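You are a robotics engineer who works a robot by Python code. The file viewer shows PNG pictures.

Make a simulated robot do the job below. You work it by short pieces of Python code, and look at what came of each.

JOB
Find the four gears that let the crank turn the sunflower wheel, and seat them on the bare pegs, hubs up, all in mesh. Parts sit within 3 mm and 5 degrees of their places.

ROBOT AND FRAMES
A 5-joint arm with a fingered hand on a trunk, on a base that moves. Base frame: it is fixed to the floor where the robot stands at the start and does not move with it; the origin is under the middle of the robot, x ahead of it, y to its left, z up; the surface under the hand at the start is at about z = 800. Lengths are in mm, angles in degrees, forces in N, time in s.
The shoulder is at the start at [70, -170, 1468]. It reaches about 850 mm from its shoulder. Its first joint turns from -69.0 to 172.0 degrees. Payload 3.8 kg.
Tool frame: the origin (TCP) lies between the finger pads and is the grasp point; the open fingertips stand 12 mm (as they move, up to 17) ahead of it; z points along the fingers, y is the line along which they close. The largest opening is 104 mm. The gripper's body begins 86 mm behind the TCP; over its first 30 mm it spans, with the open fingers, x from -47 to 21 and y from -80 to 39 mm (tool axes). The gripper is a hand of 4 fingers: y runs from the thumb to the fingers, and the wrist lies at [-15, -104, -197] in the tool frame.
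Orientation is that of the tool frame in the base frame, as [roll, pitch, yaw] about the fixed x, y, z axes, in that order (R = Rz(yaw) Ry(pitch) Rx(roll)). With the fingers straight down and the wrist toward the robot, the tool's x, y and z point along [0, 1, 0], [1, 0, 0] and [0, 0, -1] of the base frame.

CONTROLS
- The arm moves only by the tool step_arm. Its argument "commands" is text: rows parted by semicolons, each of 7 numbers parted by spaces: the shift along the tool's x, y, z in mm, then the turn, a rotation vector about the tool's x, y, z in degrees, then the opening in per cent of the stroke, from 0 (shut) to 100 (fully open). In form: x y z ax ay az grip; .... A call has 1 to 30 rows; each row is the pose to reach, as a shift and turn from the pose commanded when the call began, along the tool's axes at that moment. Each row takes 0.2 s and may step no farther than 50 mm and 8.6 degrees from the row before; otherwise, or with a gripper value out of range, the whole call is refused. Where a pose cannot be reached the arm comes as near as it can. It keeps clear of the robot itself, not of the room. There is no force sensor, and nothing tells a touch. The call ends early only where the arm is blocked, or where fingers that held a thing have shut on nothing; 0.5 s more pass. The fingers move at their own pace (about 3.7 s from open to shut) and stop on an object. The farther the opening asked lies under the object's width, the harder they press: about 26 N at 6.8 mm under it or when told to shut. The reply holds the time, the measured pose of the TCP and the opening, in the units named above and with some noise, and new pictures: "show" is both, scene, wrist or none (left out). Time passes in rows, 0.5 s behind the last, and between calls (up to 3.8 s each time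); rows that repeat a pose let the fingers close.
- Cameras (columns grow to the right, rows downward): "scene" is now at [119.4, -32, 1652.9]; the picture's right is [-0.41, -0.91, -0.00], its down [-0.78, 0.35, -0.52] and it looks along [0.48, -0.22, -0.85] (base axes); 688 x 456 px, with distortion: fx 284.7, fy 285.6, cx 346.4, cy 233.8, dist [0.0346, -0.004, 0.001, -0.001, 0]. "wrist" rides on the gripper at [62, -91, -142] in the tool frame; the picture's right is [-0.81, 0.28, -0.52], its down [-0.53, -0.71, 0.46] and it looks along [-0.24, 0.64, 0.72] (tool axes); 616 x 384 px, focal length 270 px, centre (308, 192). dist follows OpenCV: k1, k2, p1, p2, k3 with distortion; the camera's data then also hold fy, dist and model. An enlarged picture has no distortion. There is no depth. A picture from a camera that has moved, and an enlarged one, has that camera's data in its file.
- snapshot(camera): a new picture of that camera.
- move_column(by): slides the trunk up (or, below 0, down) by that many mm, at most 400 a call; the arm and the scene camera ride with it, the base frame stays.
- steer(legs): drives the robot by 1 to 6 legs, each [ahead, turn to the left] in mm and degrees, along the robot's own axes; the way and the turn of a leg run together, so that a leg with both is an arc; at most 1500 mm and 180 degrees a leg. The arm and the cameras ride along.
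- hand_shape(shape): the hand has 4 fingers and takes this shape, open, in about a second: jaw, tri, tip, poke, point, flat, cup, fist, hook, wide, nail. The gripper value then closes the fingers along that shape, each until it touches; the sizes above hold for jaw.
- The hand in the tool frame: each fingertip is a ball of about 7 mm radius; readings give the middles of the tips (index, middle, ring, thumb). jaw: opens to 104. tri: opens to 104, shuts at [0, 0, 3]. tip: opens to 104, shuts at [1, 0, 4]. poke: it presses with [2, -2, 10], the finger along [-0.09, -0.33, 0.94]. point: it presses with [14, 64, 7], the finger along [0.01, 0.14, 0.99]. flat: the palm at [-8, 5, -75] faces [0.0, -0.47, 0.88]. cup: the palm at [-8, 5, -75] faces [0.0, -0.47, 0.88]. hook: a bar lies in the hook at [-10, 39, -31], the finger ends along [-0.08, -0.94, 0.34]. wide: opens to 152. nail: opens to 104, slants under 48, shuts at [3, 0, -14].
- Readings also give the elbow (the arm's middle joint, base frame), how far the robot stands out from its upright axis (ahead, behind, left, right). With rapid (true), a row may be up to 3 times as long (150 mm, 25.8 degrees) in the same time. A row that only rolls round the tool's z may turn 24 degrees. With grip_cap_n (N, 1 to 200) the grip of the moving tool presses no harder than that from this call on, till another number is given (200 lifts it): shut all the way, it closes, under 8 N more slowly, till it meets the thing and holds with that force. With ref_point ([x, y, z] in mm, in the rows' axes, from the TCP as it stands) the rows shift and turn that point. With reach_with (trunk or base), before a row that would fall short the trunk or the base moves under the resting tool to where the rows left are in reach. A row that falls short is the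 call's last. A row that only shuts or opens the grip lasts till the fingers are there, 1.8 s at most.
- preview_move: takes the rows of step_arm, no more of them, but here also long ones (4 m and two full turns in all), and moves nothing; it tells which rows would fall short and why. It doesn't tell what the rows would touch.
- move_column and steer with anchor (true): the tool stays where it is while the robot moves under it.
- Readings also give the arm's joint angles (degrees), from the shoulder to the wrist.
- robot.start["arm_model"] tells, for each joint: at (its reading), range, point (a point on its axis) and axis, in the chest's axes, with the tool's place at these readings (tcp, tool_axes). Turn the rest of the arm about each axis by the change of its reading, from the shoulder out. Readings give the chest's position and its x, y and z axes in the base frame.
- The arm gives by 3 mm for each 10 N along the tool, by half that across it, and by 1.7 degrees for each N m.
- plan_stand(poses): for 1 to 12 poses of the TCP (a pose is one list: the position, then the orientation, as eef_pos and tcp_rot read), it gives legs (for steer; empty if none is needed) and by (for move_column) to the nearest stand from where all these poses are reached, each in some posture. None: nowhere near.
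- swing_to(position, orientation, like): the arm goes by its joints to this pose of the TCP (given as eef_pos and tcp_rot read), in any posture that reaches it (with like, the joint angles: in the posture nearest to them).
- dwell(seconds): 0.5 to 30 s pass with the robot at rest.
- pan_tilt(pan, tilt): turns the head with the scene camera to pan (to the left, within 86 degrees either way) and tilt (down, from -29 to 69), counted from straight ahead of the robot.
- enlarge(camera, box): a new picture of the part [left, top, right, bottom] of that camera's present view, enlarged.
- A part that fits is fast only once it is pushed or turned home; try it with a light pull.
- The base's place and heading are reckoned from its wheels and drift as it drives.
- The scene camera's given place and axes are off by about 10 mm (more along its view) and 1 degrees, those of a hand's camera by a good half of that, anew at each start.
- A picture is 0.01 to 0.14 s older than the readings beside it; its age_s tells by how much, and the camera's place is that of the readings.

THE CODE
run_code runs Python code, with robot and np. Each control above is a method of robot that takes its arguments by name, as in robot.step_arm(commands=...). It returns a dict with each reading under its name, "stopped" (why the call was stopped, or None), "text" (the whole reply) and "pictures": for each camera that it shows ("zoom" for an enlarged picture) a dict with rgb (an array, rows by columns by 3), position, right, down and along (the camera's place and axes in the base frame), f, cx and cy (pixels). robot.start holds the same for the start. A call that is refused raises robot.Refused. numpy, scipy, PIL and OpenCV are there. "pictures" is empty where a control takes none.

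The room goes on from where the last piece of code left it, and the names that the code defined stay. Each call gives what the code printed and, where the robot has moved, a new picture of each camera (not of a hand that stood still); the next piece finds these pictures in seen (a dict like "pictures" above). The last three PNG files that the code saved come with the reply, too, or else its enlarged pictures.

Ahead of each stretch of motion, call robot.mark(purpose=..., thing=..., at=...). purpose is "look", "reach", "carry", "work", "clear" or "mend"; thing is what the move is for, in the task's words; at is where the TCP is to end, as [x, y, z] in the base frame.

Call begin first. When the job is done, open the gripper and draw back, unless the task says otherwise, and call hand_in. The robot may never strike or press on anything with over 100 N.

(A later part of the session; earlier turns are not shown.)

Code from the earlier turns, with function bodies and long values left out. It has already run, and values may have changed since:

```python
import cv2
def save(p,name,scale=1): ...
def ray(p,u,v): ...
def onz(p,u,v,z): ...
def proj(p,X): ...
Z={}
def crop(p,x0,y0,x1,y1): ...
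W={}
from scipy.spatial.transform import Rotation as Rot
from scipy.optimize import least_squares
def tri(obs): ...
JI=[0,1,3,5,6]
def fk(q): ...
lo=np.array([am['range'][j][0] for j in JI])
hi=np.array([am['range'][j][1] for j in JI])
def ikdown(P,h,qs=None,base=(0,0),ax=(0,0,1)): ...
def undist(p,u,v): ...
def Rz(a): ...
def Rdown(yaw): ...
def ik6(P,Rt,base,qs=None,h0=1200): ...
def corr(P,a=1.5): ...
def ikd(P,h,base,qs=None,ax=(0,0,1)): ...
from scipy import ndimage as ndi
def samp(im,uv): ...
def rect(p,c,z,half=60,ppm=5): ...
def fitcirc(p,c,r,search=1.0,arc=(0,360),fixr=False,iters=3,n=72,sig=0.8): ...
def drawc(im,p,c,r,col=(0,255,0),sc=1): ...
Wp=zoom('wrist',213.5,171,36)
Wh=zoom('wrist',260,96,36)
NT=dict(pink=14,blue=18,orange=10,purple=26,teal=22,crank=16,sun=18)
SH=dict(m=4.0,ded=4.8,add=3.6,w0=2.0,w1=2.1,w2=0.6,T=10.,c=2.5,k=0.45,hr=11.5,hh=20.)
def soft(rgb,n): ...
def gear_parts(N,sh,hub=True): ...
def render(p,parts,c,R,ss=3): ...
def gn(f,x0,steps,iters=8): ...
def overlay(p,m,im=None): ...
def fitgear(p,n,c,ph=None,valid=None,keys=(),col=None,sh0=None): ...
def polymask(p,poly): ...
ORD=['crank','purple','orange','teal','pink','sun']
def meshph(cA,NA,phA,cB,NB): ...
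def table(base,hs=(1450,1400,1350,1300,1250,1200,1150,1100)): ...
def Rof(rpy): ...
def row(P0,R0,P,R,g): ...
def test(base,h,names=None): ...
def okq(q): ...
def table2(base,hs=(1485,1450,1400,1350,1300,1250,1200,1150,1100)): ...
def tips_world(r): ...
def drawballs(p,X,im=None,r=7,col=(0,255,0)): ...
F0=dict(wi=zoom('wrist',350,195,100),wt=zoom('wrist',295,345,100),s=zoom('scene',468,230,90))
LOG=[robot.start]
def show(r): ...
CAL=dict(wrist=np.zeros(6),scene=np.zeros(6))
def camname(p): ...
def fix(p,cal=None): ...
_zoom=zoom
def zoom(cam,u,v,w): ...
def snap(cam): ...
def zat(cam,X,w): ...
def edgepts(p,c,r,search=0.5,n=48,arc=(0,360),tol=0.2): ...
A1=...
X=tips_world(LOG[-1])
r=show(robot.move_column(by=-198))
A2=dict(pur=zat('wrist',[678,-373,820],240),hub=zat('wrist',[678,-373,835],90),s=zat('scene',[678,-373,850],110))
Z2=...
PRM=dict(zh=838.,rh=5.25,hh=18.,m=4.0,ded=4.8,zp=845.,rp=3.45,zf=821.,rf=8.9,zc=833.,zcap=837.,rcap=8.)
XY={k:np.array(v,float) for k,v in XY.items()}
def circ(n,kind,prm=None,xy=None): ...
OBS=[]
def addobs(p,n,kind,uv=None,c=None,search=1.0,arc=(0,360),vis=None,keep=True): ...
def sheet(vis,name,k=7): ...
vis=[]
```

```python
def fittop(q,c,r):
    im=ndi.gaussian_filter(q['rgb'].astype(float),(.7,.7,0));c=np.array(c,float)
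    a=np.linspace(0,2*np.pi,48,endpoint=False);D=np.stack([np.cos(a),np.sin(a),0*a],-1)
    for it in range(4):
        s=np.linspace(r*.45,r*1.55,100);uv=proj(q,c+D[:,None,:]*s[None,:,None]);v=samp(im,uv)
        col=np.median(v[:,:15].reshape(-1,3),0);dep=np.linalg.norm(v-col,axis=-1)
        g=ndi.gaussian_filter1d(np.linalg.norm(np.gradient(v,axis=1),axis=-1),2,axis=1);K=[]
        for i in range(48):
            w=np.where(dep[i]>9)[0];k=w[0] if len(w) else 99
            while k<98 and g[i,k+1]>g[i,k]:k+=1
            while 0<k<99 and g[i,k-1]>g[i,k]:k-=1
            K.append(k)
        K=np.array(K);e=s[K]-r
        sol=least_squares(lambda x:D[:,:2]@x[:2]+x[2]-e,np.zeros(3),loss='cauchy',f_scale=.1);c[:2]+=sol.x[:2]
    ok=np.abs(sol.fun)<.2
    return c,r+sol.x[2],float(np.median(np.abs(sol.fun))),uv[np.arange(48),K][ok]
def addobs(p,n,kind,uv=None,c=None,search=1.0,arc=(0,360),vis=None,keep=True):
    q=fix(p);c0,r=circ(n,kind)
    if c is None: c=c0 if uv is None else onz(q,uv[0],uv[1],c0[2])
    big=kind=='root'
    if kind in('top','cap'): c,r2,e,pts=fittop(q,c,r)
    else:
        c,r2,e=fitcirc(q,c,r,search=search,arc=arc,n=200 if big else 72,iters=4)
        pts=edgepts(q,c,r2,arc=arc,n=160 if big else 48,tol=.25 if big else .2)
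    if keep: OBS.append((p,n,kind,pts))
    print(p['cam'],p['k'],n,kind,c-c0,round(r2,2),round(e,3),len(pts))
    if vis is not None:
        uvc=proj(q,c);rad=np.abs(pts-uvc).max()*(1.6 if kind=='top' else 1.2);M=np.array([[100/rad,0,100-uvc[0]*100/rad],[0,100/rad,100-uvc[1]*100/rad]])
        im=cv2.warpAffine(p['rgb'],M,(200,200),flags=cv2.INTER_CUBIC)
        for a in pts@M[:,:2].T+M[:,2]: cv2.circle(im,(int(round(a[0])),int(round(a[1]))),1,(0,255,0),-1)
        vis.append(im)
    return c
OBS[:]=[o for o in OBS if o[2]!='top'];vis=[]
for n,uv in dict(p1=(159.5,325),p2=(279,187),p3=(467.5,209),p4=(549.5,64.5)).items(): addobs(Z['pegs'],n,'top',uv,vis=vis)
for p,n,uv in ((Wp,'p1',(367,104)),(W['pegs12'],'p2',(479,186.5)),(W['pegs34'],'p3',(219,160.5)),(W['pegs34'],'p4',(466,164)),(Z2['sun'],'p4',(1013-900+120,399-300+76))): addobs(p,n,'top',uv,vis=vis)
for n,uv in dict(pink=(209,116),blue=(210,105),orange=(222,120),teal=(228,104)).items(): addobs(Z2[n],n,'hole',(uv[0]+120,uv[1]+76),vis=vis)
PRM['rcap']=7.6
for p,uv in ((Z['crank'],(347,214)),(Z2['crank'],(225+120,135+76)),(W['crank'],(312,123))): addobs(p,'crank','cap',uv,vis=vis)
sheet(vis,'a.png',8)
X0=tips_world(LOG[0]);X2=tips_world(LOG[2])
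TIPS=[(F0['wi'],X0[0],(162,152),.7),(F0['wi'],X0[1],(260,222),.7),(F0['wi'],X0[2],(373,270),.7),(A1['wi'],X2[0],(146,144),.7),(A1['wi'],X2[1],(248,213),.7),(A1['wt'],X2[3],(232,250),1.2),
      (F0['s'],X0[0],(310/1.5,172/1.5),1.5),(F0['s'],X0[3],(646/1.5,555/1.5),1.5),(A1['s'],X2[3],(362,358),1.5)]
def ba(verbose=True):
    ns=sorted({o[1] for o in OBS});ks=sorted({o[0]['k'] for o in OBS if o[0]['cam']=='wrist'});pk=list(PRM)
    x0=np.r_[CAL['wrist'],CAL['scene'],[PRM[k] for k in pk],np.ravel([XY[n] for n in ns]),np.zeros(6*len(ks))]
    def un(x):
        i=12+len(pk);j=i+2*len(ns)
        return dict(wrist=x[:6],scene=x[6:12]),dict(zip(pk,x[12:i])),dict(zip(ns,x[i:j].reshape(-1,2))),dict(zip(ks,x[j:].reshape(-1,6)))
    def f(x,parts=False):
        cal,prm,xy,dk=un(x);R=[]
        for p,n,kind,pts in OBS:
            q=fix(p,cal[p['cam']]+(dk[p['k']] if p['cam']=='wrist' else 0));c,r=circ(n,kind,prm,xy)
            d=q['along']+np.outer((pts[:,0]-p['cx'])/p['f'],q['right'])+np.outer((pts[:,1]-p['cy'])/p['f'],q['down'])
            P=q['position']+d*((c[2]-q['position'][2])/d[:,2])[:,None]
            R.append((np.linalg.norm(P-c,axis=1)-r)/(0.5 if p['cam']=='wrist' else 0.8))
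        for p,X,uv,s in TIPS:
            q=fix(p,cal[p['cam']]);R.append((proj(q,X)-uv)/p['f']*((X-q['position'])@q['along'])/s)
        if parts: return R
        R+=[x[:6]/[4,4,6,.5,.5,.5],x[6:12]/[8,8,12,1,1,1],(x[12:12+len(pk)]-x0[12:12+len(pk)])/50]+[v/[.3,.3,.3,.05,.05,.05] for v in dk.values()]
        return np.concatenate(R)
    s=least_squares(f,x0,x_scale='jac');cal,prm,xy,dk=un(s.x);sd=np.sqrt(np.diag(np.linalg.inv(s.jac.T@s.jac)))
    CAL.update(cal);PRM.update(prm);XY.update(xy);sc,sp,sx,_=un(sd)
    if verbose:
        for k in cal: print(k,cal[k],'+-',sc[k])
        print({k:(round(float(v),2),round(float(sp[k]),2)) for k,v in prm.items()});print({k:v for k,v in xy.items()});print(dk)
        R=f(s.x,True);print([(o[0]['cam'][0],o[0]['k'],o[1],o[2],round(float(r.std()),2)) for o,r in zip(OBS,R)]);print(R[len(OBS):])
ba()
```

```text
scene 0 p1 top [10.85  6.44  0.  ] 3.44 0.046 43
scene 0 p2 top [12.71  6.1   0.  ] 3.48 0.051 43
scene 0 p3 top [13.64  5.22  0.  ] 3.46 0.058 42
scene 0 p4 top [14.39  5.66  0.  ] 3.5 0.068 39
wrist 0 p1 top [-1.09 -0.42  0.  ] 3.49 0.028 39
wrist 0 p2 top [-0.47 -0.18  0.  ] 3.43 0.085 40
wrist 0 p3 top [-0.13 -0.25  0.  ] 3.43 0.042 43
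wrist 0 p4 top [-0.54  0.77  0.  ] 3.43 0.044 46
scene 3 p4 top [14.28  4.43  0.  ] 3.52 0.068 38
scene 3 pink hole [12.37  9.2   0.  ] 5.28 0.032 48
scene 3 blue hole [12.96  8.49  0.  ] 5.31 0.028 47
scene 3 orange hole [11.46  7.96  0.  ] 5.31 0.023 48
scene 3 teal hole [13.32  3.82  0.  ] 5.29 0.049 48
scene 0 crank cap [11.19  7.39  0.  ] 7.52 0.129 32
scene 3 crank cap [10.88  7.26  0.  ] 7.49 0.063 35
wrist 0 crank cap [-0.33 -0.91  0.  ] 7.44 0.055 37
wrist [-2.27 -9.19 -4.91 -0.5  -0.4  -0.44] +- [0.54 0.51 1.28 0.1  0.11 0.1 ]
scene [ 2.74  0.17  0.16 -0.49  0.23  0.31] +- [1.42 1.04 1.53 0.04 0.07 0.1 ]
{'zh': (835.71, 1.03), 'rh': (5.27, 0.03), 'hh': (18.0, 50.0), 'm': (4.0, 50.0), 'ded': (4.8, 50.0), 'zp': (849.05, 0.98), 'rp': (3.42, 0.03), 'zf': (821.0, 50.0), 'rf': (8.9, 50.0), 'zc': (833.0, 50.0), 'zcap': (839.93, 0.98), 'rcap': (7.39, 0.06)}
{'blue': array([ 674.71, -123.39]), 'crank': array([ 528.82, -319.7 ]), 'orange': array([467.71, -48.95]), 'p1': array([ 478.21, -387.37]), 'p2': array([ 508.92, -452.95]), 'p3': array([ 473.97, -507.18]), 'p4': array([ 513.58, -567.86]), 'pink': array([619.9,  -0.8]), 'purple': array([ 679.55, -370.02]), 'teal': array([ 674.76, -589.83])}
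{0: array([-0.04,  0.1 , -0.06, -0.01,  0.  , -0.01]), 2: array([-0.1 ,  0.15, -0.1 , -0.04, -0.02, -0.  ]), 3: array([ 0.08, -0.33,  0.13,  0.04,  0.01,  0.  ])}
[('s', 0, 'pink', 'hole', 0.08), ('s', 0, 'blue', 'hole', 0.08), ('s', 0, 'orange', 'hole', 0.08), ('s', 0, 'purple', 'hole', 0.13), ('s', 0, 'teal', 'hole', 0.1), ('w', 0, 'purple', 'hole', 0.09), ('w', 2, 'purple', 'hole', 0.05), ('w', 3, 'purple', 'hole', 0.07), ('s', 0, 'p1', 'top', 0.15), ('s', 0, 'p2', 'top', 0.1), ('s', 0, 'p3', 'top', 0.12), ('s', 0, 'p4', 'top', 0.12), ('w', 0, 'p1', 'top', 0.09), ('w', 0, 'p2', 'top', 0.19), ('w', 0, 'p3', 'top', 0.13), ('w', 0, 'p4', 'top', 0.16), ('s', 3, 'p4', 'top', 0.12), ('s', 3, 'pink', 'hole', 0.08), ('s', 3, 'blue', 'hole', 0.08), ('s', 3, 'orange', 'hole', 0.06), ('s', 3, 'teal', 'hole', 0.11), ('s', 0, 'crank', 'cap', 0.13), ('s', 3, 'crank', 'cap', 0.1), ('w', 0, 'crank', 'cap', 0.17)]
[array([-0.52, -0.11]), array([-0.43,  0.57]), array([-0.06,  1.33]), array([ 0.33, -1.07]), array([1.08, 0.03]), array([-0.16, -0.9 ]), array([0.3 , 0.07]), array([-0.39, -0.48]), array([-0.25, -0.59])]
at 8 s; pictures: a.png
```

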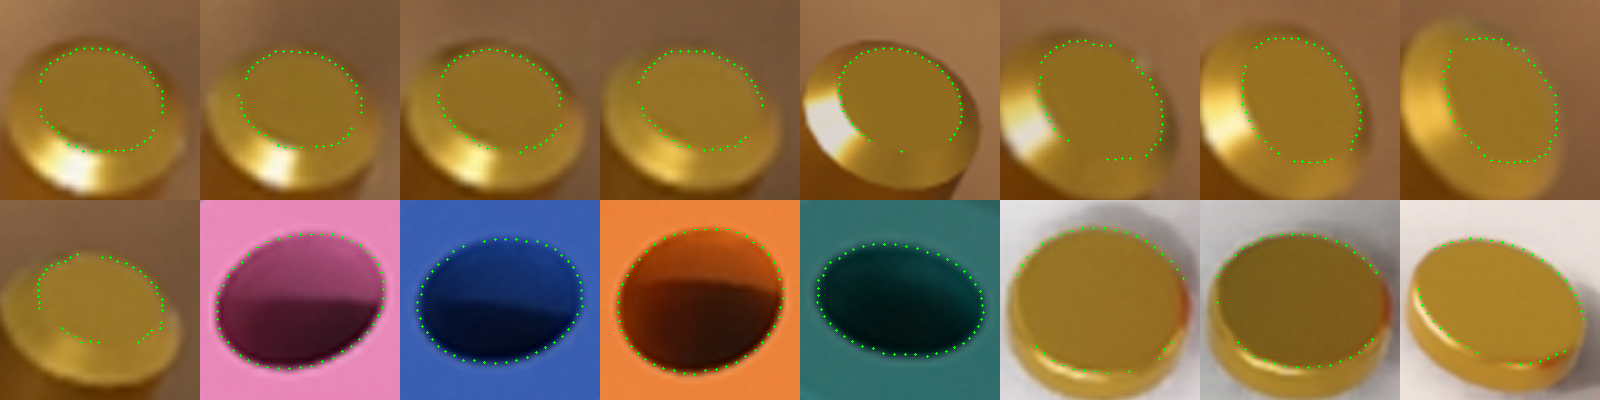

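```python
vis=[];PRM.update(zf=825.,zc=836.5)
for p,n in ((Z['purple'],'purple'),(W['purple'],'purple'),(A1['pur'],'purple'),(A2['pur'],'purple'),(Z['teal'],'teal'),(Z2['blue'],'blue'),(Z2['pink'],'pink'),(Z['crank'],'crank'),(Z2['crank'],'crank'),(W['crank'],'crank')): addobs(p,n,'root',search=1.5,vis=vis)
for p,n in ((Wp,'p1'),(Z2['sun'],'p4'),(Z['pegs'],'p2'),(Z['pegs'],'p3')): addobs(p,n,'fl',vis=vis)
sheet(vis,'a.png');ba()
def jq(r): return np.array(r['joint angles'])[JI]
def chest(r): return np.array(r['chest position']),np.array(r['chest axes']).T
for r in LOG:
    p,R,_=fk(jq(r));c,A=chest(r);print(np.array(r['eef_pos'])-(A@p+c),np.degrees(Rot.from_matrix(Rof(r['tcp_rot'])@(A@R).T).as_rotvec()))
def cmdpose():
    K='fingertips at the last pose, as now bent (base frame)';rng=np.random.default_rng(0);D=[];Y=[]
    for i in range(12):
        d=np.eye(3)[i%3]*(1500 if (i//3)%2 else -1500)+rng.uniform(-3,3,3)
        D.append(d.round(2));Y.append(robot.preview_move(commands='%.2f %.2f %.2f 0 0 0 50'%tuple(d))[K])
    ft=np.array(LOG[-1]['fingertips']);A=(np.array(D)[:,None]+ft).reshape(-1,3);B=np.array(Y).reshape(-1,3)
    R=Rot.align_vectors(B-B.mean(0),A-A.mean(0))[0].as_matrix();return B.mean(0)-R@A.mean(0),R
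import time;t=time.time();PC,RC=cmdpose();print(PC,Rot.from_matrix(RC).as_euler('xyz',degrees=True),time.time()-t)
```

```text
scene 0 purple root [ 0.35 -0.09  0.  ] 47.39 0.062 105
wrist 0 purple root [0.73 0.36 0.  ] 47.43 0.057 105
wrist 2 purple root [ 0.45 -0.25  0.  ] 47.4 0.069 107
wrist 3 purple root [-0.44  0.23  0.  ] 47.34 0.043 98
scene 0 teal root [ 0.38 -0.31  0.  ] 39.41 0.068 112
scene 3 blue root [ 0.5  -0.03  0.  ] 31.36 0.046 112
scene 3 pink root [0.37 0.04 0.  ] 23.39 0.045 94
scene 0 crank root [-0.61  0.44  0.  ] 27.34 0.044 96
scene 3 crank root [-0.66  0.47  0.  ] 27.32 0.044 95
wrist 0 crank root [-0.67 -0.14  0.  ] 27.32 0.039 83
wrist 0 p1 fl [-0.07  0.08  0.  ] 8.9 0.024 31
scene 3 p4 fl [-0.09  0.25  0.  ] 8.84 0.049 34
scene 0 p2 fl [ 0.19 -0.23  0.  ] 8.78 0.065 23
scene 0 p3 fl [ 0.18 -0.12  0.  ] 8.76 0.047 23
wrist [-2.67 -9.24 -4.88 -0.51 -0.3  -0.46] +- [0.42 0.43 1.23 0.07 0.08 0.09]
scene [ 2.93  0.19  0.2  -0.49  0.23  0.31] +- [1.18 0.9  1.39 0.03 0.06 0.09]
{'zh': (835.64, 0.87), 'rh': (5.27, 0.03), 'hh': (17.55, 0.07), 'm': (4.0, 0.01), 'ded': (4.6, 0.11), 'zp': (849.1, 0.9), 'rp': (3.42, 0.03), 'zf': (824.94, 0.91), 'rf': (8.85, 0.06), 'zc': (835.42, 0.88), 'zcap': (839.89, 0.89), 'rcap': (7.39, 0.06)}
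{'blue': array([ 674.81, -123.59]), 'crank': array([ 528.78, -319.9 ]), 'orange': array([467.7 , -49.14]), 'p1': array([ 478.09, -387.56]), 'p2': array([ 508.89, -453.15]), 'p3': array([ 473.95, -507.34]), 'p4': array([ 513.53, -568.01]), 'pink': array([619.91,  -0.99]), 'purple': array([ 679.58, -370.21]), 'teal': array([ 674.8 , -590.09])}
{0: array([-0.08,  0.12, -0.02, -0.01, -0.02, -0.  ]), 2: array([-0.17,  0.14, -0.1 , -0.03, -0.03, -0.  ]), 3: array([ 0.17, -0.36,  0.09,  0.04,  0.03, -0.01])}
[('s', 0, 'pink', 'hole', 0.08), ('s', 0, 'blue', 'hole', 0.13), ('s', 0, 'orange', 'hole', 0.08), ('s', 0, 'purple', 'hole', 0.12), ('s', 0, 'teal', 'hole', 0.1), ('w', 0, 'purple', 'hole', 0.2), ('w', 2, 'purple', 'hole', 0.23), ('w', 3, 'purple', 'hole', 0.11), ('s', 0, 'p1', 'top', 0.12), ('s', 0, 'p2', 'top', 0.09), ('s', 0, 'p3', 'top', 0.14), ('s', 0, 'p4', 'top', 0.12), ('w', 0, 'p1', 'top', 0.15), ('w', 0, 'p2', 'top', 0.21), ('w', 0, 'p3', 'top', 0.12), ('w', 0, 'p4', 'top', 0.16), ('s', 3, 'p4', 'top', 0.13), ('s', 3, 'pink', 'hole', 0.09), ('s', 3, 'blue', 'hole', 0.1), ('s', 3, 'orange', 'hole', 0.06), ('s', 3, 'teal', 'hole', 0.12), ('s', 0, 'crank', 'cap', 0.14), ('s', 3, 'crank', 'cap', 0.1), ('w', 0, 'crank', 'cap', 0.19), ('s', 0, 'purple', 'root', 0.14), ('w', 0, 'purple', 'root', 0.26), ('w', 2, 'purple', 'root', 0.24), ('w', 3, 'purple', 'root', 0.22), ('s', 0, 'teal', 'root', 0.16), ('s', 3, 'blue', 'root', 0.14), ('s', 3, 'pink', 'root', 0.12), ('s', 0, 'crank', 'root', 0.17), ('s', 3, 'crank', 'root', 0.12), ('w', 0, 'crank', 'root', 0.16), ('w', 0, 'p1', 'fl', 0.18), ('s', 3, 'p4', 'fl', 0.15), ('s', 0, 'p2', 'fl', 0.29), ('s', 0, 'p3', 'fl', 0.25)]
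[array([-0.48, -0.1 ]), array([-0.42,  0.59]), array([-0.06,  1.35]), array([ 0.37, -1.06]), array([1.09, 0.05]), array([-0.06, -0.86]), array([0.17, 0.08]), array([-0.51, -0.47]), array([-0.39, -0.58])]
[ 0.45 -0.23 -0.02] [ 0.01 -0.   -0.1 ]
[ 0.35 -0.33 -0.02] [ 0.01 -0.   -0.1 ]
[ 0.08 -0.83  0.03] [ 0.05 -0.01 -0.12]
[-0.03 -1.06 -0.2 ] [ 0.04 -0.   -0.14]
Traceback (most recent call last):
  File "code23", line 17, in <module>
    import time;t=time.time();PC,RC=cmdpose();print(PC,Rot.from_matrix(RC).as_euler('xyz',degrees=True),time.time()-t)
                                    ~~~~~~~^^
  File "code23", line 14, in cmdpose
    D.append(d.round(2));Y.append(robot.preview_move(commands='%.2f %.2f %.2f 0 0 0 50'%tuple(d))[K])
                                  ~~~~~~~~~~~~~~~~~~^^^^^^^^^^^^^^^^^^^^^^^^^^^^^^^^^^^^^^^^^^^^^
Refused: 1502.61 is not a number from -1500 to 1500
at 8 s; pictures: scene, wrist, a.png
```

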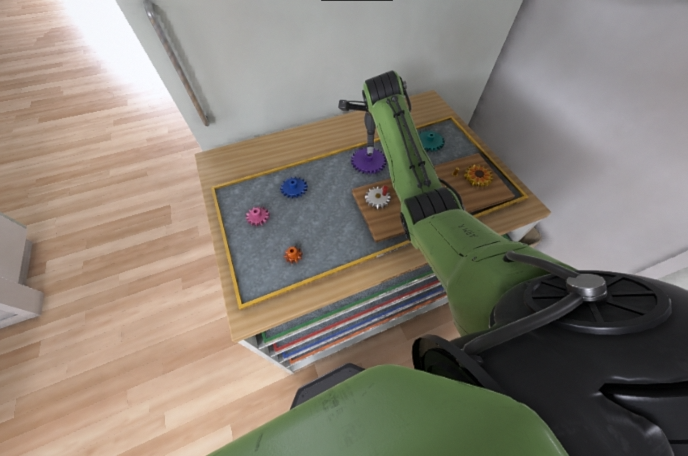

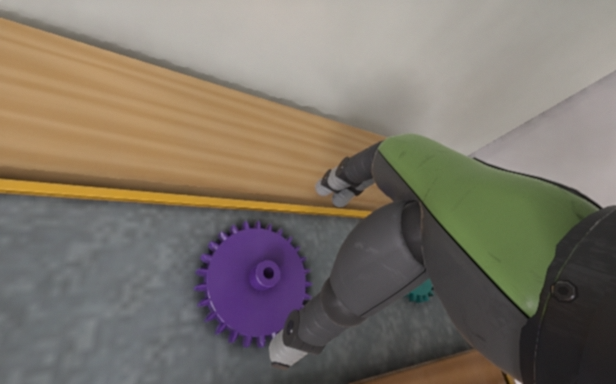

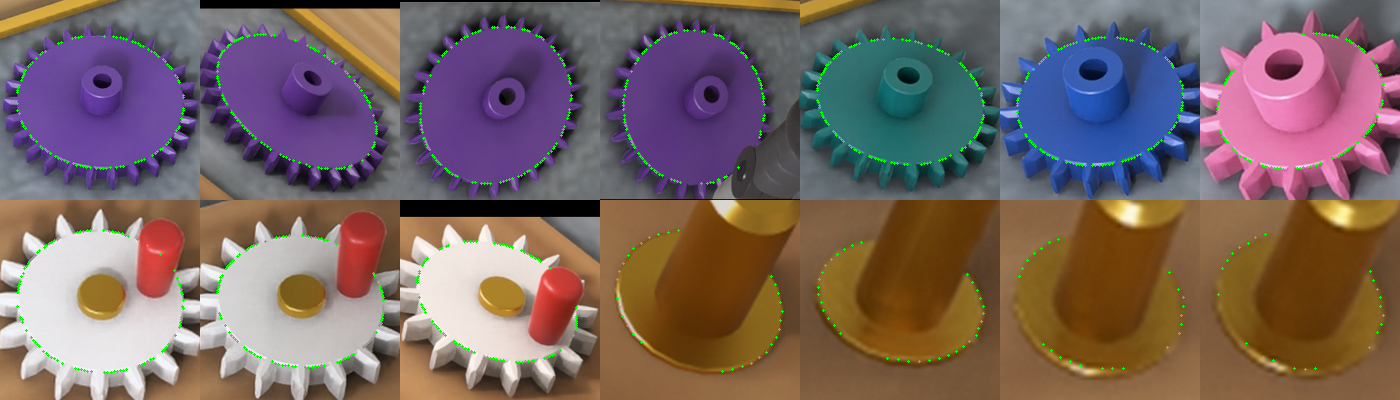

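```python
def cmdpose():
    K='fingertips at the last pose, as now bent (base frame)';rng=np.random.default_rng(0);D=[];Y=[]
    for i in range(10):
        d=(np.eye(3)[i%2]*(1000 if (i//2)%2 else -1000) if i<4 else 0)+rng.uniform(-.7,.7,3)
        D.append(d.round(2));Y.append(robot.preview_move(commands='%.2f %.2f %.2f 0 0 0 50'%tuple(d))[K])
    ft=np.array(LOG[-1]['fingertips']);A=(np.array(D)[:,None]+ft).reshape(-1,3);B=np.array(Y).reshape(-1,3)
    R=Rot.align_vectors(B-B.mean(0),A-A.mean(0))[0].as_matrix();return B.mean(0)-R@A.mean(0),R
def eul(R): return Rot.from_matrix(R).as_euler('xyz',degrees=True)
import time;t=time.time();PC,RC=cmdpose();print(PC,eul(RC),time.time()-t)
def ikc(P,qs=None,ax=(0,0,1),off=(0,0,0),dh=0,r=None):
    """joints and TCP pose that put tool point off at P with tool axis ax straight down; model offset taken from reading r"""
    r=r or LOG[-1];c,A=chest(r);U,_,Vt=np.linalg.svd(A);A=U@Vt
    p0,R0,_=fk(jq(r));dp=np.array(r['eef_pos'])-(A@p0+c);dR=Rof(r['tcp_rot'])@(A@R0).T
    ax=np.array(ax,float);ax/=np.linalg.norm(ax)
    def pose(q):
        p,R,_=fk(q);return A@p+c+dp+[0,0,dh],dR@A@R
    def f(q):
        p,R=pose(q);return np.r_[p+R@np.array(off)-P,200*(R@ax-[0,0,-1])]
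    s=least_squares(f,jq(r) if qs is None else qs,bounds=(lo,hi));p,R=pose(s.x)
    return p,R,s.x,np.linalg.norm(s.fun)
def plan(pts,gs,**kw):
    out=[];qs=None
    for P,g in zip(pts,np.broadcast_to(gs,len(pts))):
        p,R,qs,e=ikc(np.array(P,float),qs,**kw);assert e<.3,(P,e,qs);out.append((p,R,g,qs))
    return out
def rows(pl): return '; '.join(row(PC,RC,p,R,g) for p,R,g,q in pl)
def ease(a,b,n):
    s=np.linspace(0,1,n+1)[1:];s=s*s*(3-2*s);return np.array(a,float)+np.outer(s,np.array(b,float)-a)
tgt=np.r_[XY['purple'],846]
pl=plan(ease(PC,tgt,10),np.linspace(90,46,10));print(rows(pl));print(robot.preview_move(commands=rows(pl))['text'])
for dy in (1,3):
    p,R,g,q=pl[-1];print(dy,robot.preview_move(commands=row(PC,RC,p,Rz(dy)@R,50))['would fall short'])
```

```text
[ 678.09 -373.25  905.09] [-179.99    0.01   57.71] 2.6227829456329346
0.09 -0.01 1.65 -0.01 0.01 0.05 90.00; 0.35 -0.04 6.15 -0.01 0.01 -0.10 85.11; 0.73 -0.08 12.76 -0.01 0.01 -0.33 80.22; 1.19 -0.13 20.80 -0.01 0.01 -0.62 75.33; 1.69 -0.18 29.55 -0.01 0.01 -0.94 70.44; 2.19 -0.23 38.29 -0.01 0.01 -1.27 65.56; 2.65 -0.28 46.33 -0.01 0.01 -1.59 60.67; 3.03 -0.32 52.94 -0.01 0.01 -1.85 55.78; 3.28 -0.35 57.44 -0.01 0.01 -2.04 50.89; 3.38 -0.36 59.09 -0.01 0.01 -2.10 46.00
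every row is in reach
fingertips at the last pose, as now bent (base frame): [[734.0, -391.0, 843.0], [726.0, -407.0, 842.0], [661.0, -388.0, 901.0], [628.0, -340.0, 844.0]]
Traceback (most recent call last):
  File "code24", line 33, in <module>
    p,R,g,q=pl[-1];print(dy,robot.preview_move(commands=row(PC,RC,p,Rz(dy)@R,50))['would fall short'])
                            ~~~~~~~~~~~~~~~~~~~~~~~~~~~~~~~~~~~~~~~~~~~~~~~~~~~~~^^^^^^^^^^^^^^^^^^^^
KeyError: 'would fall short'
at 8 s; pictures: scene, wrist
```

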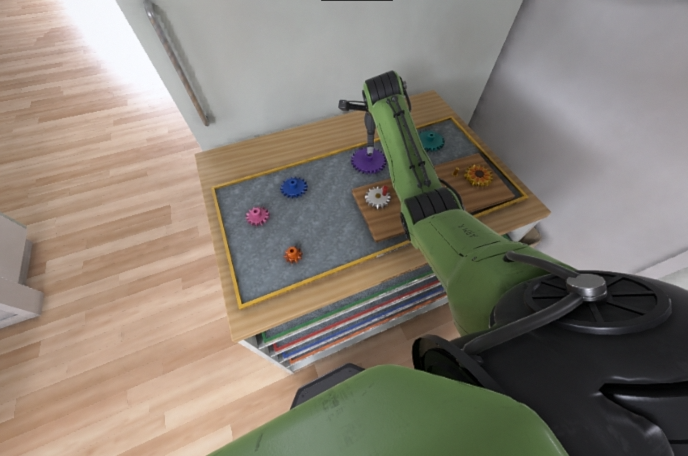

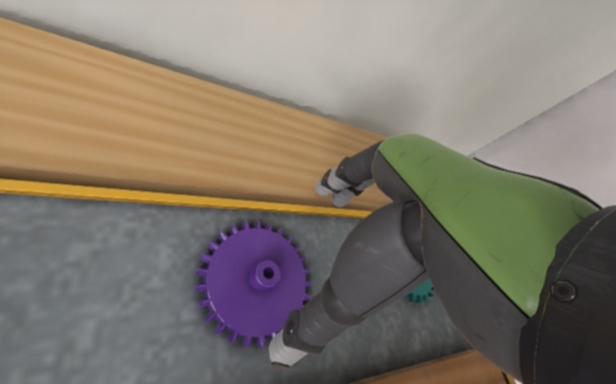

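```python
def go(pl,**kw):
    global PC,RC
    s=rows(pl);pv=robot.preview_move(commands=s)
    assert 'would fall short' not in pv,pv['text']
    r=show(robot.step_arm(commands=s,**kw));PC,RC=pl[-1][0].copy(),pl[-1][1].copy()
    print('err',np.array(r['eef_pos'])-PC,np.degrees(Rot.from_matrix(Rof(r['tcp_rot'])@RC.T).as_rotvec()))
    if r['stopped']: print(r['text']);PC,RC=cmdpose()
    return r
pl=plan(ease(PC,tgt,10),np.linspace(88,42,10))
r=go(pl);print(r['text'])
A3=dict(pur=zat('wrist',[680,-370,825],260),s=zat('scene',[680,-370,835],90))
X=tips_world(r)
save(drawballs(fix(A3['pur']),X),'a.png');save(drawballs(fix(A3['s']),X),'b.png')
```

```text
{'stopped': None, 't': 10.4, 'eef_pos': [679.2, -369.0, 845.5], 'tcp_rot': [-179.9, -0.1, 59.9], 'gripper_width': 44.6, 'fingertips': [[7.8, 28.6, 3.7], [-8.1, 30.5, 3.6], [-25.4, -6.8, -55.4], [0.6, -28.4, 3.0]], 'joint angles': [40.4, 17.6, 0.0, 54.2, 0.0, -61.3, 22.6], 'chest position': [0.1, 0.2, 1270.2], 'robot x, y, heading': [-1.2, -1.3, 0.2]}
err [-0.38  1.21 -0.5 ] [0.14 0.04 0.08]
t: 10.4
eef_pos: [679.2, -369.0, 845.5]
tcp_rot: [-179.9, -0.1, 59.9]
gripper_width: 44.6
shape: tri
fingertips: [[7.8, 28.6, 3.7], [-8.1, 30.5, 3.6], [-25.4, -6.8, -55.4], [0.6, -28.4, 3.0]]
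joint angles: [40.4, 17.6, 0.0, 54.2, 0.0, -61.3, 22.6]
elbow: [300.6, -272.4, 1043.1]
joints allow a turn about the tool's z of: [0.0, 0.0]
trunk travel left (down, up): [-723.0, 217.0]
robot x, y, heading: [-1.2, -1.3, 0.2]
stands out: [736.0, 272.0, 309.0, 425.0]
chest position: [0.1, 0.2, 1270.2]
chest axes: [[1.0, 0.0, -0.0001], [0.0, 1.0, 0.0002], [0.0001, -0.0002, 1.0]]
head pan, tilt: [-24.4, 58.5]
at 10 s; pictures: scene, wrist, a.png, b.png
```

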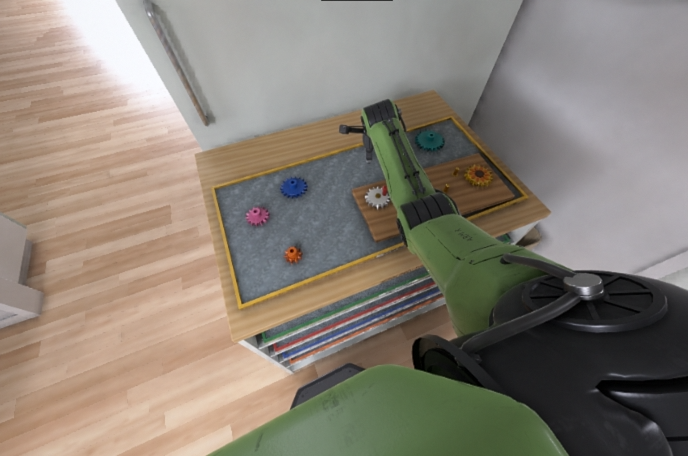

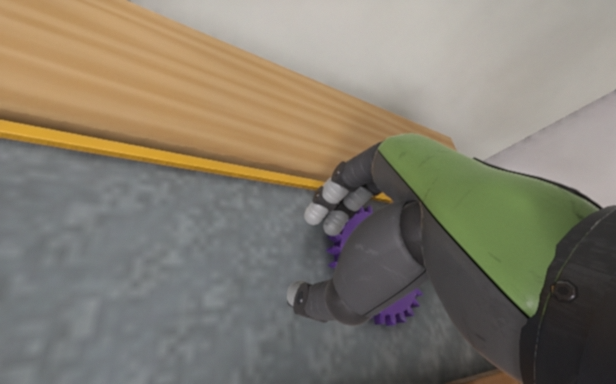

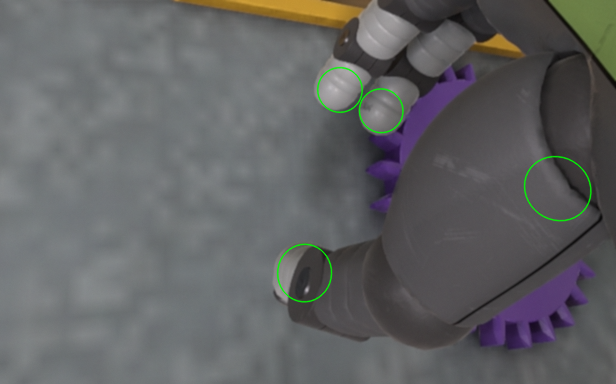

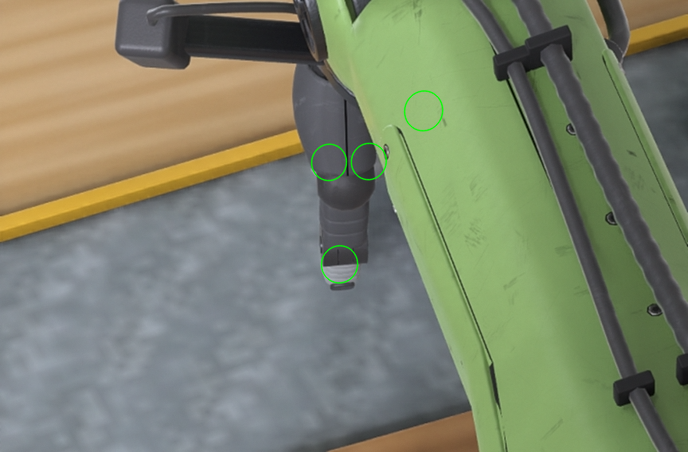

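```python
A3['g']=zoom('wrist',378,268,210);q=fix(A3['g'])
SH.update(m=4.0,ded=4.6,add=3.3,w0=2.3,w1=2.2,w2=0.6,T=10.,hh=17.6)
M=soft(q['rgb'],'purple');yy,xx=np.nonzero(M>.5)
Pw=np.array([onz(q,u,v,815) for u,v in zip(xx[::20],yy[::20])]);(cx,cy),rr=cv2.minEnclosingCircle(Pw[:,:2].astype(np.float32));print(cx,cy,rr)
save(q,'a.png',2)
vis=[];Z3={}
for n,k in (('pink','hole'),('blue','hole'),('orange','hole'),('teal','hole'),('crank','cap'),('p4','top'),('p3','top')):
    Z3[n]=zat('scene',circ(n,k)[0],75);addobs(Z3[n],n,k,vis=vis,keep=False)
sheet(vis,'b.png')
```

```text
678.9893798828125 -458.8165283203125 58.45328903198242
scene 4 pink hole [-0.02 -0.01  0.  ] 5.28 0.027 47
scene 4 blue hole [-0.15  0.    0.  ] 5.25 0.029 47
scene 4 orange hole [0.05 0.02 0.  ] 5.27 0.02 48
scene 4 teal hole [0.01 0.24 0.  ] 5.23 0.042 46
scene 4 crank cap [0.04 0.04 0.  ] 7.39 0.049 34
scene 4 p4 top [-0.02  0.03  0.  ] 3.48 0.071 39
scene 4 p3 top [-0.06  0.11  0.  ] 3.46 0.058 38
at 10 s; pictures: a.png, b.png
```

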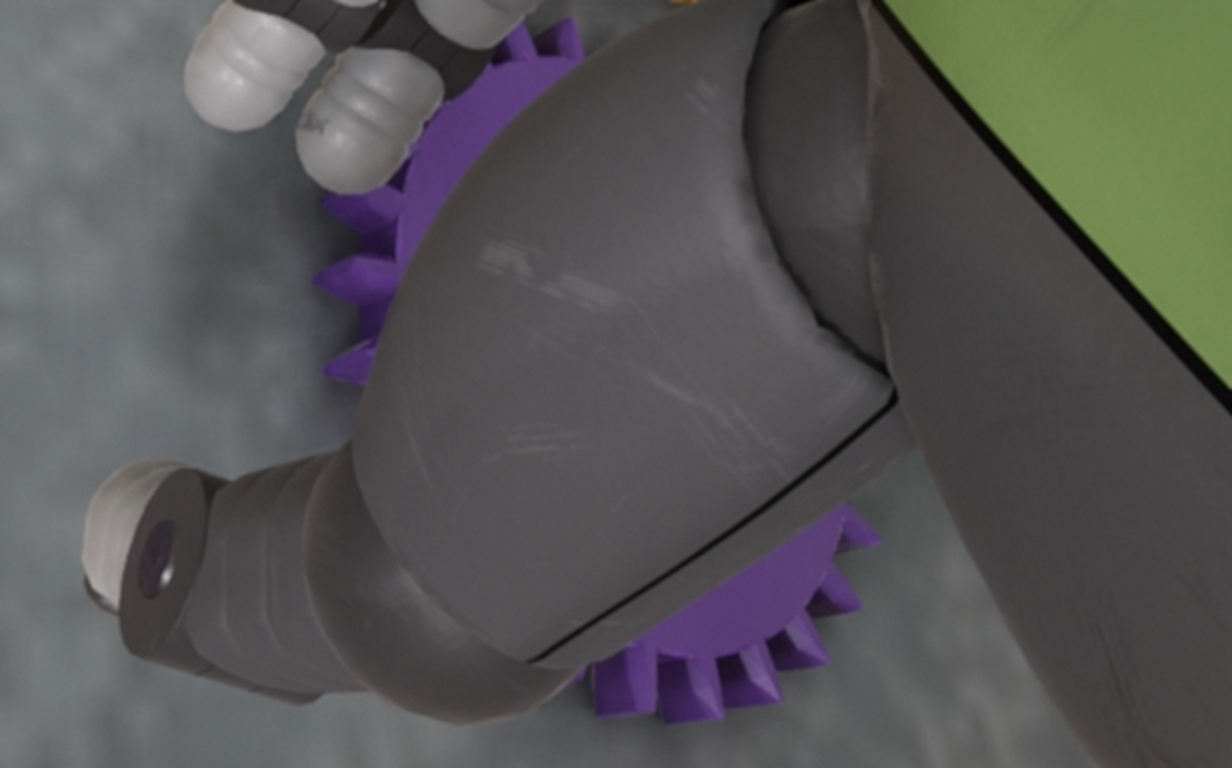

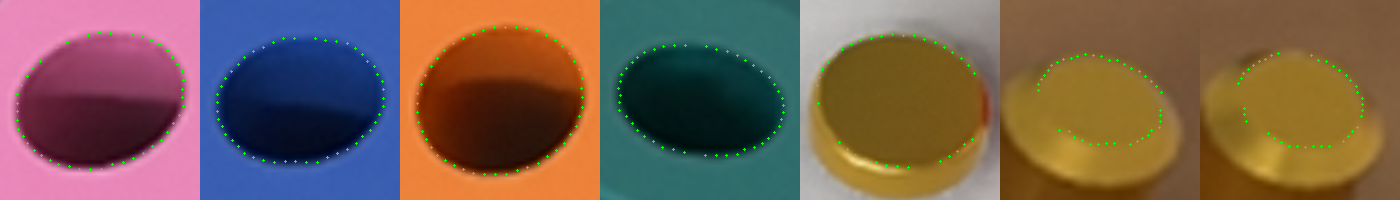

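```python
valid=polymask(q,np.array([(280,195),(395,200),(420,200),(395,270),(370,345),(355,400),(280,400)])/2)|polymask(q,np.array([(590,675),(850,505),(900,490),(930,560),(800,760),(590,760)])/2)|polymask(q,np.array([(505,60),(545,5),(620,5),(590,50),(540,80)])/2)
xp,e,m=fitgear(q,'purple',[679,-459,818.1],valid=valid);print(xp,e)
save(overlay(q,m),'a.png',2)
XY['purple@2']=xp[:2].copy()
PH={'purple':xp[2]}
for n,p in (('pink',Z3['pink']),('orange',Z3['orange']),('teal',Z3['teal'])):
    x,e,m=fitgear(fix(p),n,np.r_[XY[n],818.1]);print(n,x,x[:2]-XY[n]);PH[n]=x[2]
qq=fix(W['crank']);x,e,m=fitgear(qq,'crank',np.r_[XY['crank'],835.4],valid=~polymask(qq,[(360,70),(450,70),(450,130),(415,215),(345,205)]));print(x,x[:2]-XY['crank']);PH['crank']=x[2]
qq=fix(Z2['sun']);x,e,m=fitgear(qq,'sun',[476.5,-621,835.4]);print(x);PH['sun']=x[2];XY['sun']=x[:2].copy();save(overlay(qq,m),'b.png')
PEG=dict(crank='crank',purple='p1',orange='p2',teal='p3',pink='p4',sun='sun')
WANT={'crank':PH['crank']}
for a,b in zip(ORD,ORD[1:]): WANT[b]=meshph(XY[PEG[a]],NT[a],WANT[a],XY[PEG[b]],NT[b])
print(PH,WANT)
for dh in (30,0,-30,-60):
    p,R,qq_,e=ikc(np.r_[xp[:2],832],dh=dh);print('pick',dh,eul(R)[2],qq_,e)
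for dh in (150,100,50,0,-30,-60):
    p,R,qq_,e=ikc(np.r_[XY['p1'],856],dh=dh);print('put',dh,eul(R)[2],qq_,e)
print('need',(WANT['purple']-PH['purple'])%(360/26)-np.arange(4)*360/26)
```

```text
[ 680.01 -460.62    8.98] 159.42015002579683
pink [619.59  -0.98   4.1 ] [-0.32  0.01]
orange [467.7  -49.1    5.21] [0.   0.04]
teal [ 674.82 -589.75    9.33] [0.02 0.34]
[ 528.98 -319.79   17.53] [0.2  0.11]
[ 476.52 -620.55    1.51]
{'purple': np.float64(8.975999266281399), 'pink': np.float64(4.104021237145702), 'orange': np.float64(5.21185520602565), 'teal': np.float64(9.332783052439181), 'crank': np.float64(17.532523362952155), 'sun': np.float64(1.5106595381002663)} {'crank': np.float64(17.532523362952155), 'purple': np.float64(12.777714917884495), 'orange': np.float64(3.3271518372835374), 'teal': np.float64(8.028550566100098), 'pink': np.float64(8.273352437712632), 'sun': np.float64(1.056831336611694)}
pick 30 54.53059625376088 [ 56.76  22.6   10.8  -33.7   20.18] 4.64940109383757
pick 0 51.923421192317484 [ 51.51  23.18  27.48 -46.83  23.88] 1.8010450508754202e-05
pick -30 50.170902920749256 [ 49.15  23.87  37.97 -55.6   25.95] 1.801045037552745e-05
pick -60 48.930017879579104 [ 48.75  24.52  44.63 -62.24  26.9 ] 1.801045042017508e-05
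put 150 53.1578188767154 [  1.55  23.97  81.48 -54.18  42.35] 1.8010450464345325e-05
put 100 48.508336487624966 [  1.09  26.29  91.79 -66.04  47.27] 1.801045046435045e-05
put 50 43.06082213293972 [  2.5   28.33 100.06 -78.06  51.86] 1.801045041993709e-05
put 0 37.28491978266472 [  5.67  29.97 106.53 -90.1   55.55] 1.801045050875442e-05
put -30 33.97093524665654 [  8.34  30.76 109.61 -97.15  57.09] 1.8010450464345555e-05
put -60 30.98412661198793 [  11.48   31.45  112.15 -103.9    58.  ] 1.8010450419936363e-05
need [  3.8  -10.04 -23.89 -37.74]
at 10 s; pictures: a.png, b.png
```

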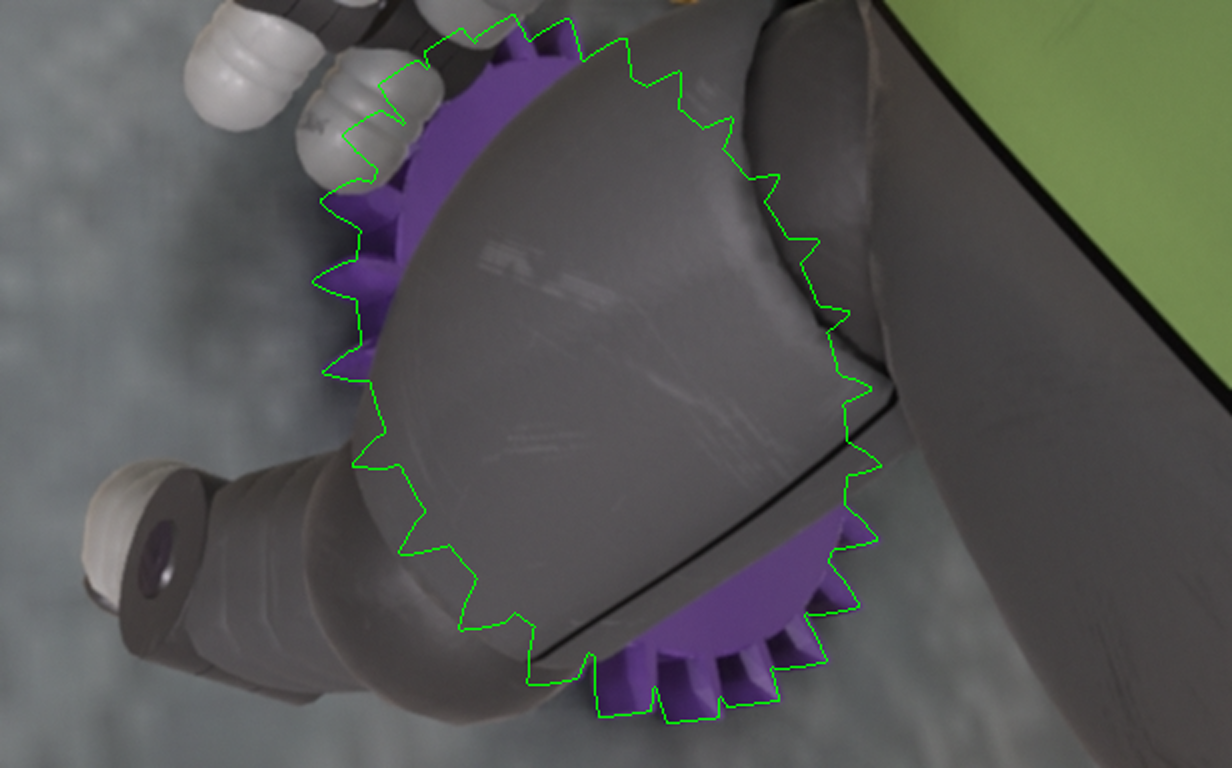

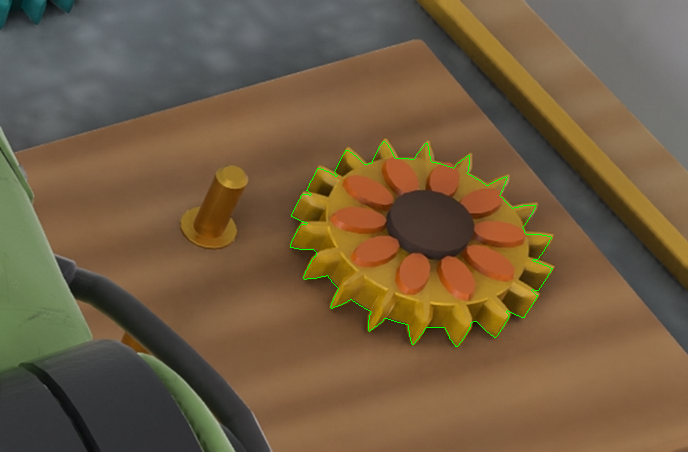

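```python
from scipy.interpolate import BSpline
def curve(ctrl,n,e0=True,e1=True):
    C=np.array(ctrl,float);k=2;m=len(C)
    t=np.r_[[0]*k,np.linspace(0,1,m-k+1),[1]*k];P=BSpline(t,C,k)(np.linspace(0,1,400))
    L=np.r_[0,np.cumsum(np.linalg.norm(np.diff(P,axis=0),axis=1))]
    s=np.linspace(0,1,n+1)[1:];s=s*s*(3-2*s)
    return np.stack([np.interp(s*L[-1],L,P[:,i]) for i in range(3)],1)
OFF=np.array([-0.7,1.0,0]);g=XY['purple@2'];a=PC+RC@OFF
pts=curve([a,a+[0,-12,16],np.r_[g,862],np.r_[g,846],np.r_[g,833]],12);print(pts)
pl=plan(pts,42,off=OFF)
robot.mark(purpose='reach',thing='purple gear',at=pl[-1][0].round(1).tolist())
r=go(pl)
A4=dict(pur=zat('wrist',np.r_[g,822],290),s=zat('scene',np.r_[g,835],90))
X=tips_world(r);q=fix(A4['pur'])
save(overlay(q,render(q,gear_parts(26,SH),np.r_[g,818.1],Rz(PH['purple'])),drawballs(q,X)),'a.png',2);save(drawballs(fix(A4['s']),X),'b.png')
```

```text
[[ 680.09 -372.78  847.78]
 [ 680.09 -377.53  852.01]
 [ 680.08 -385.98  856.57]
 [ 680.07 -397.56  859.92]
 [ 680.06 -411.14  861.65]
 [ 680.05 -425.64  861.98]
 [ 680.03 -440.14  861.41]
 [ 680.02 -453.66  859.35]
 [ 680.01 -460.62  851.31]
 [ 680.01 -460.62  841.68]
 [ 680.01 -460.62  835.31]
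 [ 680.01 -460.62  833.  ]]
{'stopped': None, 't': 13.4, 'eef_pos': [678.2, -460.1, 832.1], 'tcp_rot': [-179.9, -0.1, 51.6], 'gripper_width': 44.3, 'fingertips': [[7.8, 28.6, 3.7], [-8.8, 28.4, 3.9], [-24.9, -6.8, -55.3], [0.0, -29.7, 3.2]], 'joint angles': [50.8, 23.2, 0.0, 28.8, 0.0, -47.6, 24.5], 'chest position': [-0.1, 0.1, 1270.2], 'robot x, y, heading': [-1.2, -1.3, 0.2]}
err [-1.46 -0.65 -0.9 ] [ 0.14  0.02 -0.24]
at 13 s; pictures: scene, wrist, a.png, b.png
```

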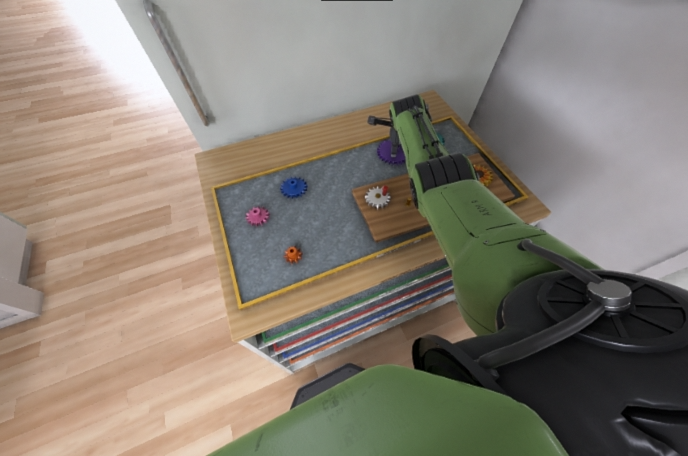

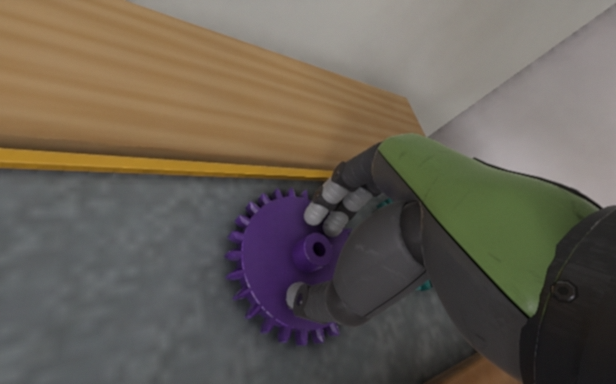

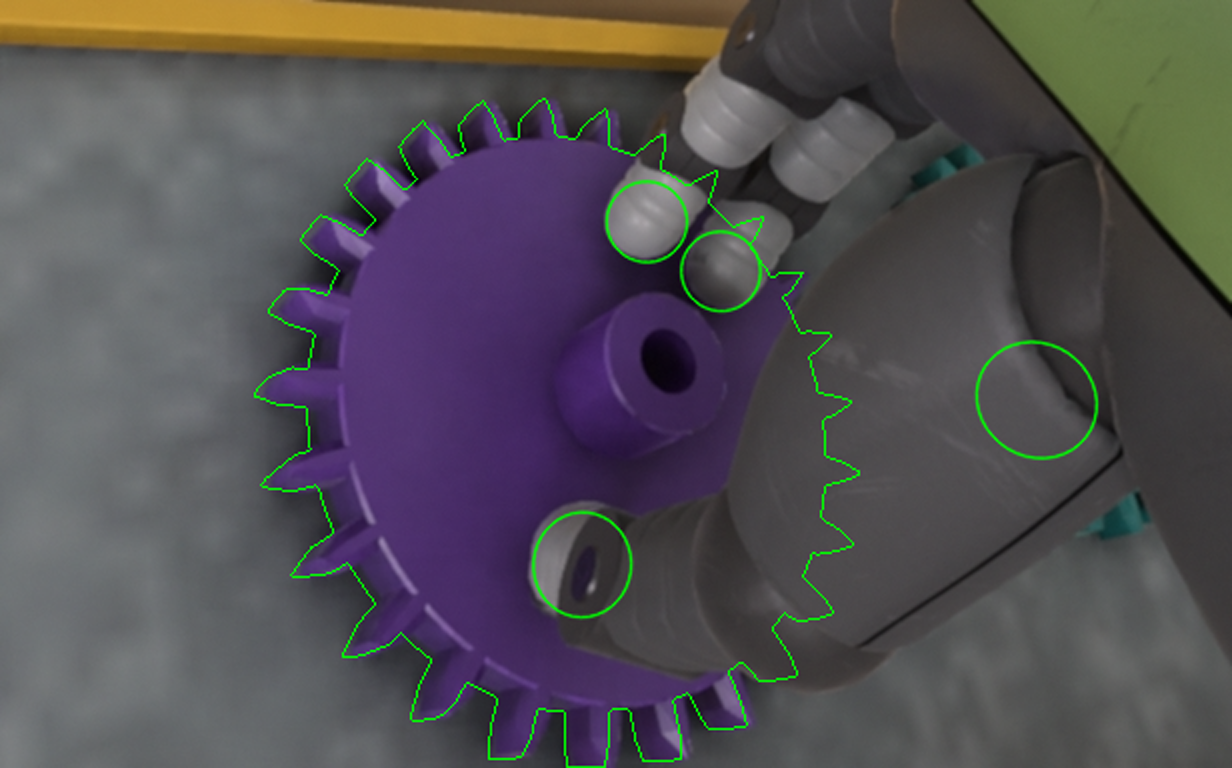

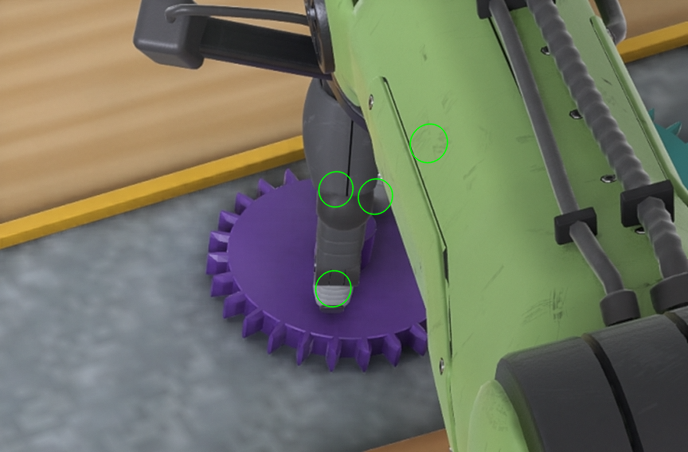

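```python
A4['hub']=zat('wrist',np.r_[g,832],90)
addobs(A4['hub'],'purple@2','hole');addobs(A4['pur'],'purple@2','root');addobs(A4['s'],'purple@2','root',arc=(20,200))
r=go([(PC,RC,0,None)],grip_cap_n=15)
A5=dict(pur=zat('wrist',np.r_[g,822],290),s=zat('scene',np.r_[g,835],90))
X=tips_world(r);q=fix(A5['pur'])
save(overlay(q,render(q,gear_parts(26,SH),np.r_[g,818.1],Rz(PH['purple'])),drawballs(q,X)),'a.png',2);save(drawballs(fix(A5['s']),X),'b.png')
```

```text
wrist 5 purple@2 hole [-0.3  -1.42  0.  ] 5.28 0.013 48
wrist 5 purple@2 root [-0.31 -1.46  0.  ] 47.31 0.032 76
scene 5 purple@2 root [-0.89 -0.61  0.  ] 47.37 0.056 111
{'stopped': None, 't': 15.5, 'eef_pos': [678.4, -460.1, 831.9], 'tcp_rot': [-179.9, -0.1, 51.6], 'gripper_width': 14.5, 'fingertips': [[8.8, 12.0, 3.7], [-9.3, 15.1, 4.8], [-25.2, -6.6, -61.2], [0.2, -16.5, 3.7]], 'joint angles': [50.8, 23.2, 0.0, 28.9, 0.0, -47.6, 24.5], 'chest position': [0.2, 0.0, 1270.2], 'robot x, y, heading': [-1.2, -1.3, 0.2]}
err [-1.26 -0.65 -1.1 ] [ 0.14  0.02 -0.24]
at 15 s; pictures: scene, wrist, a.png, b.png
```

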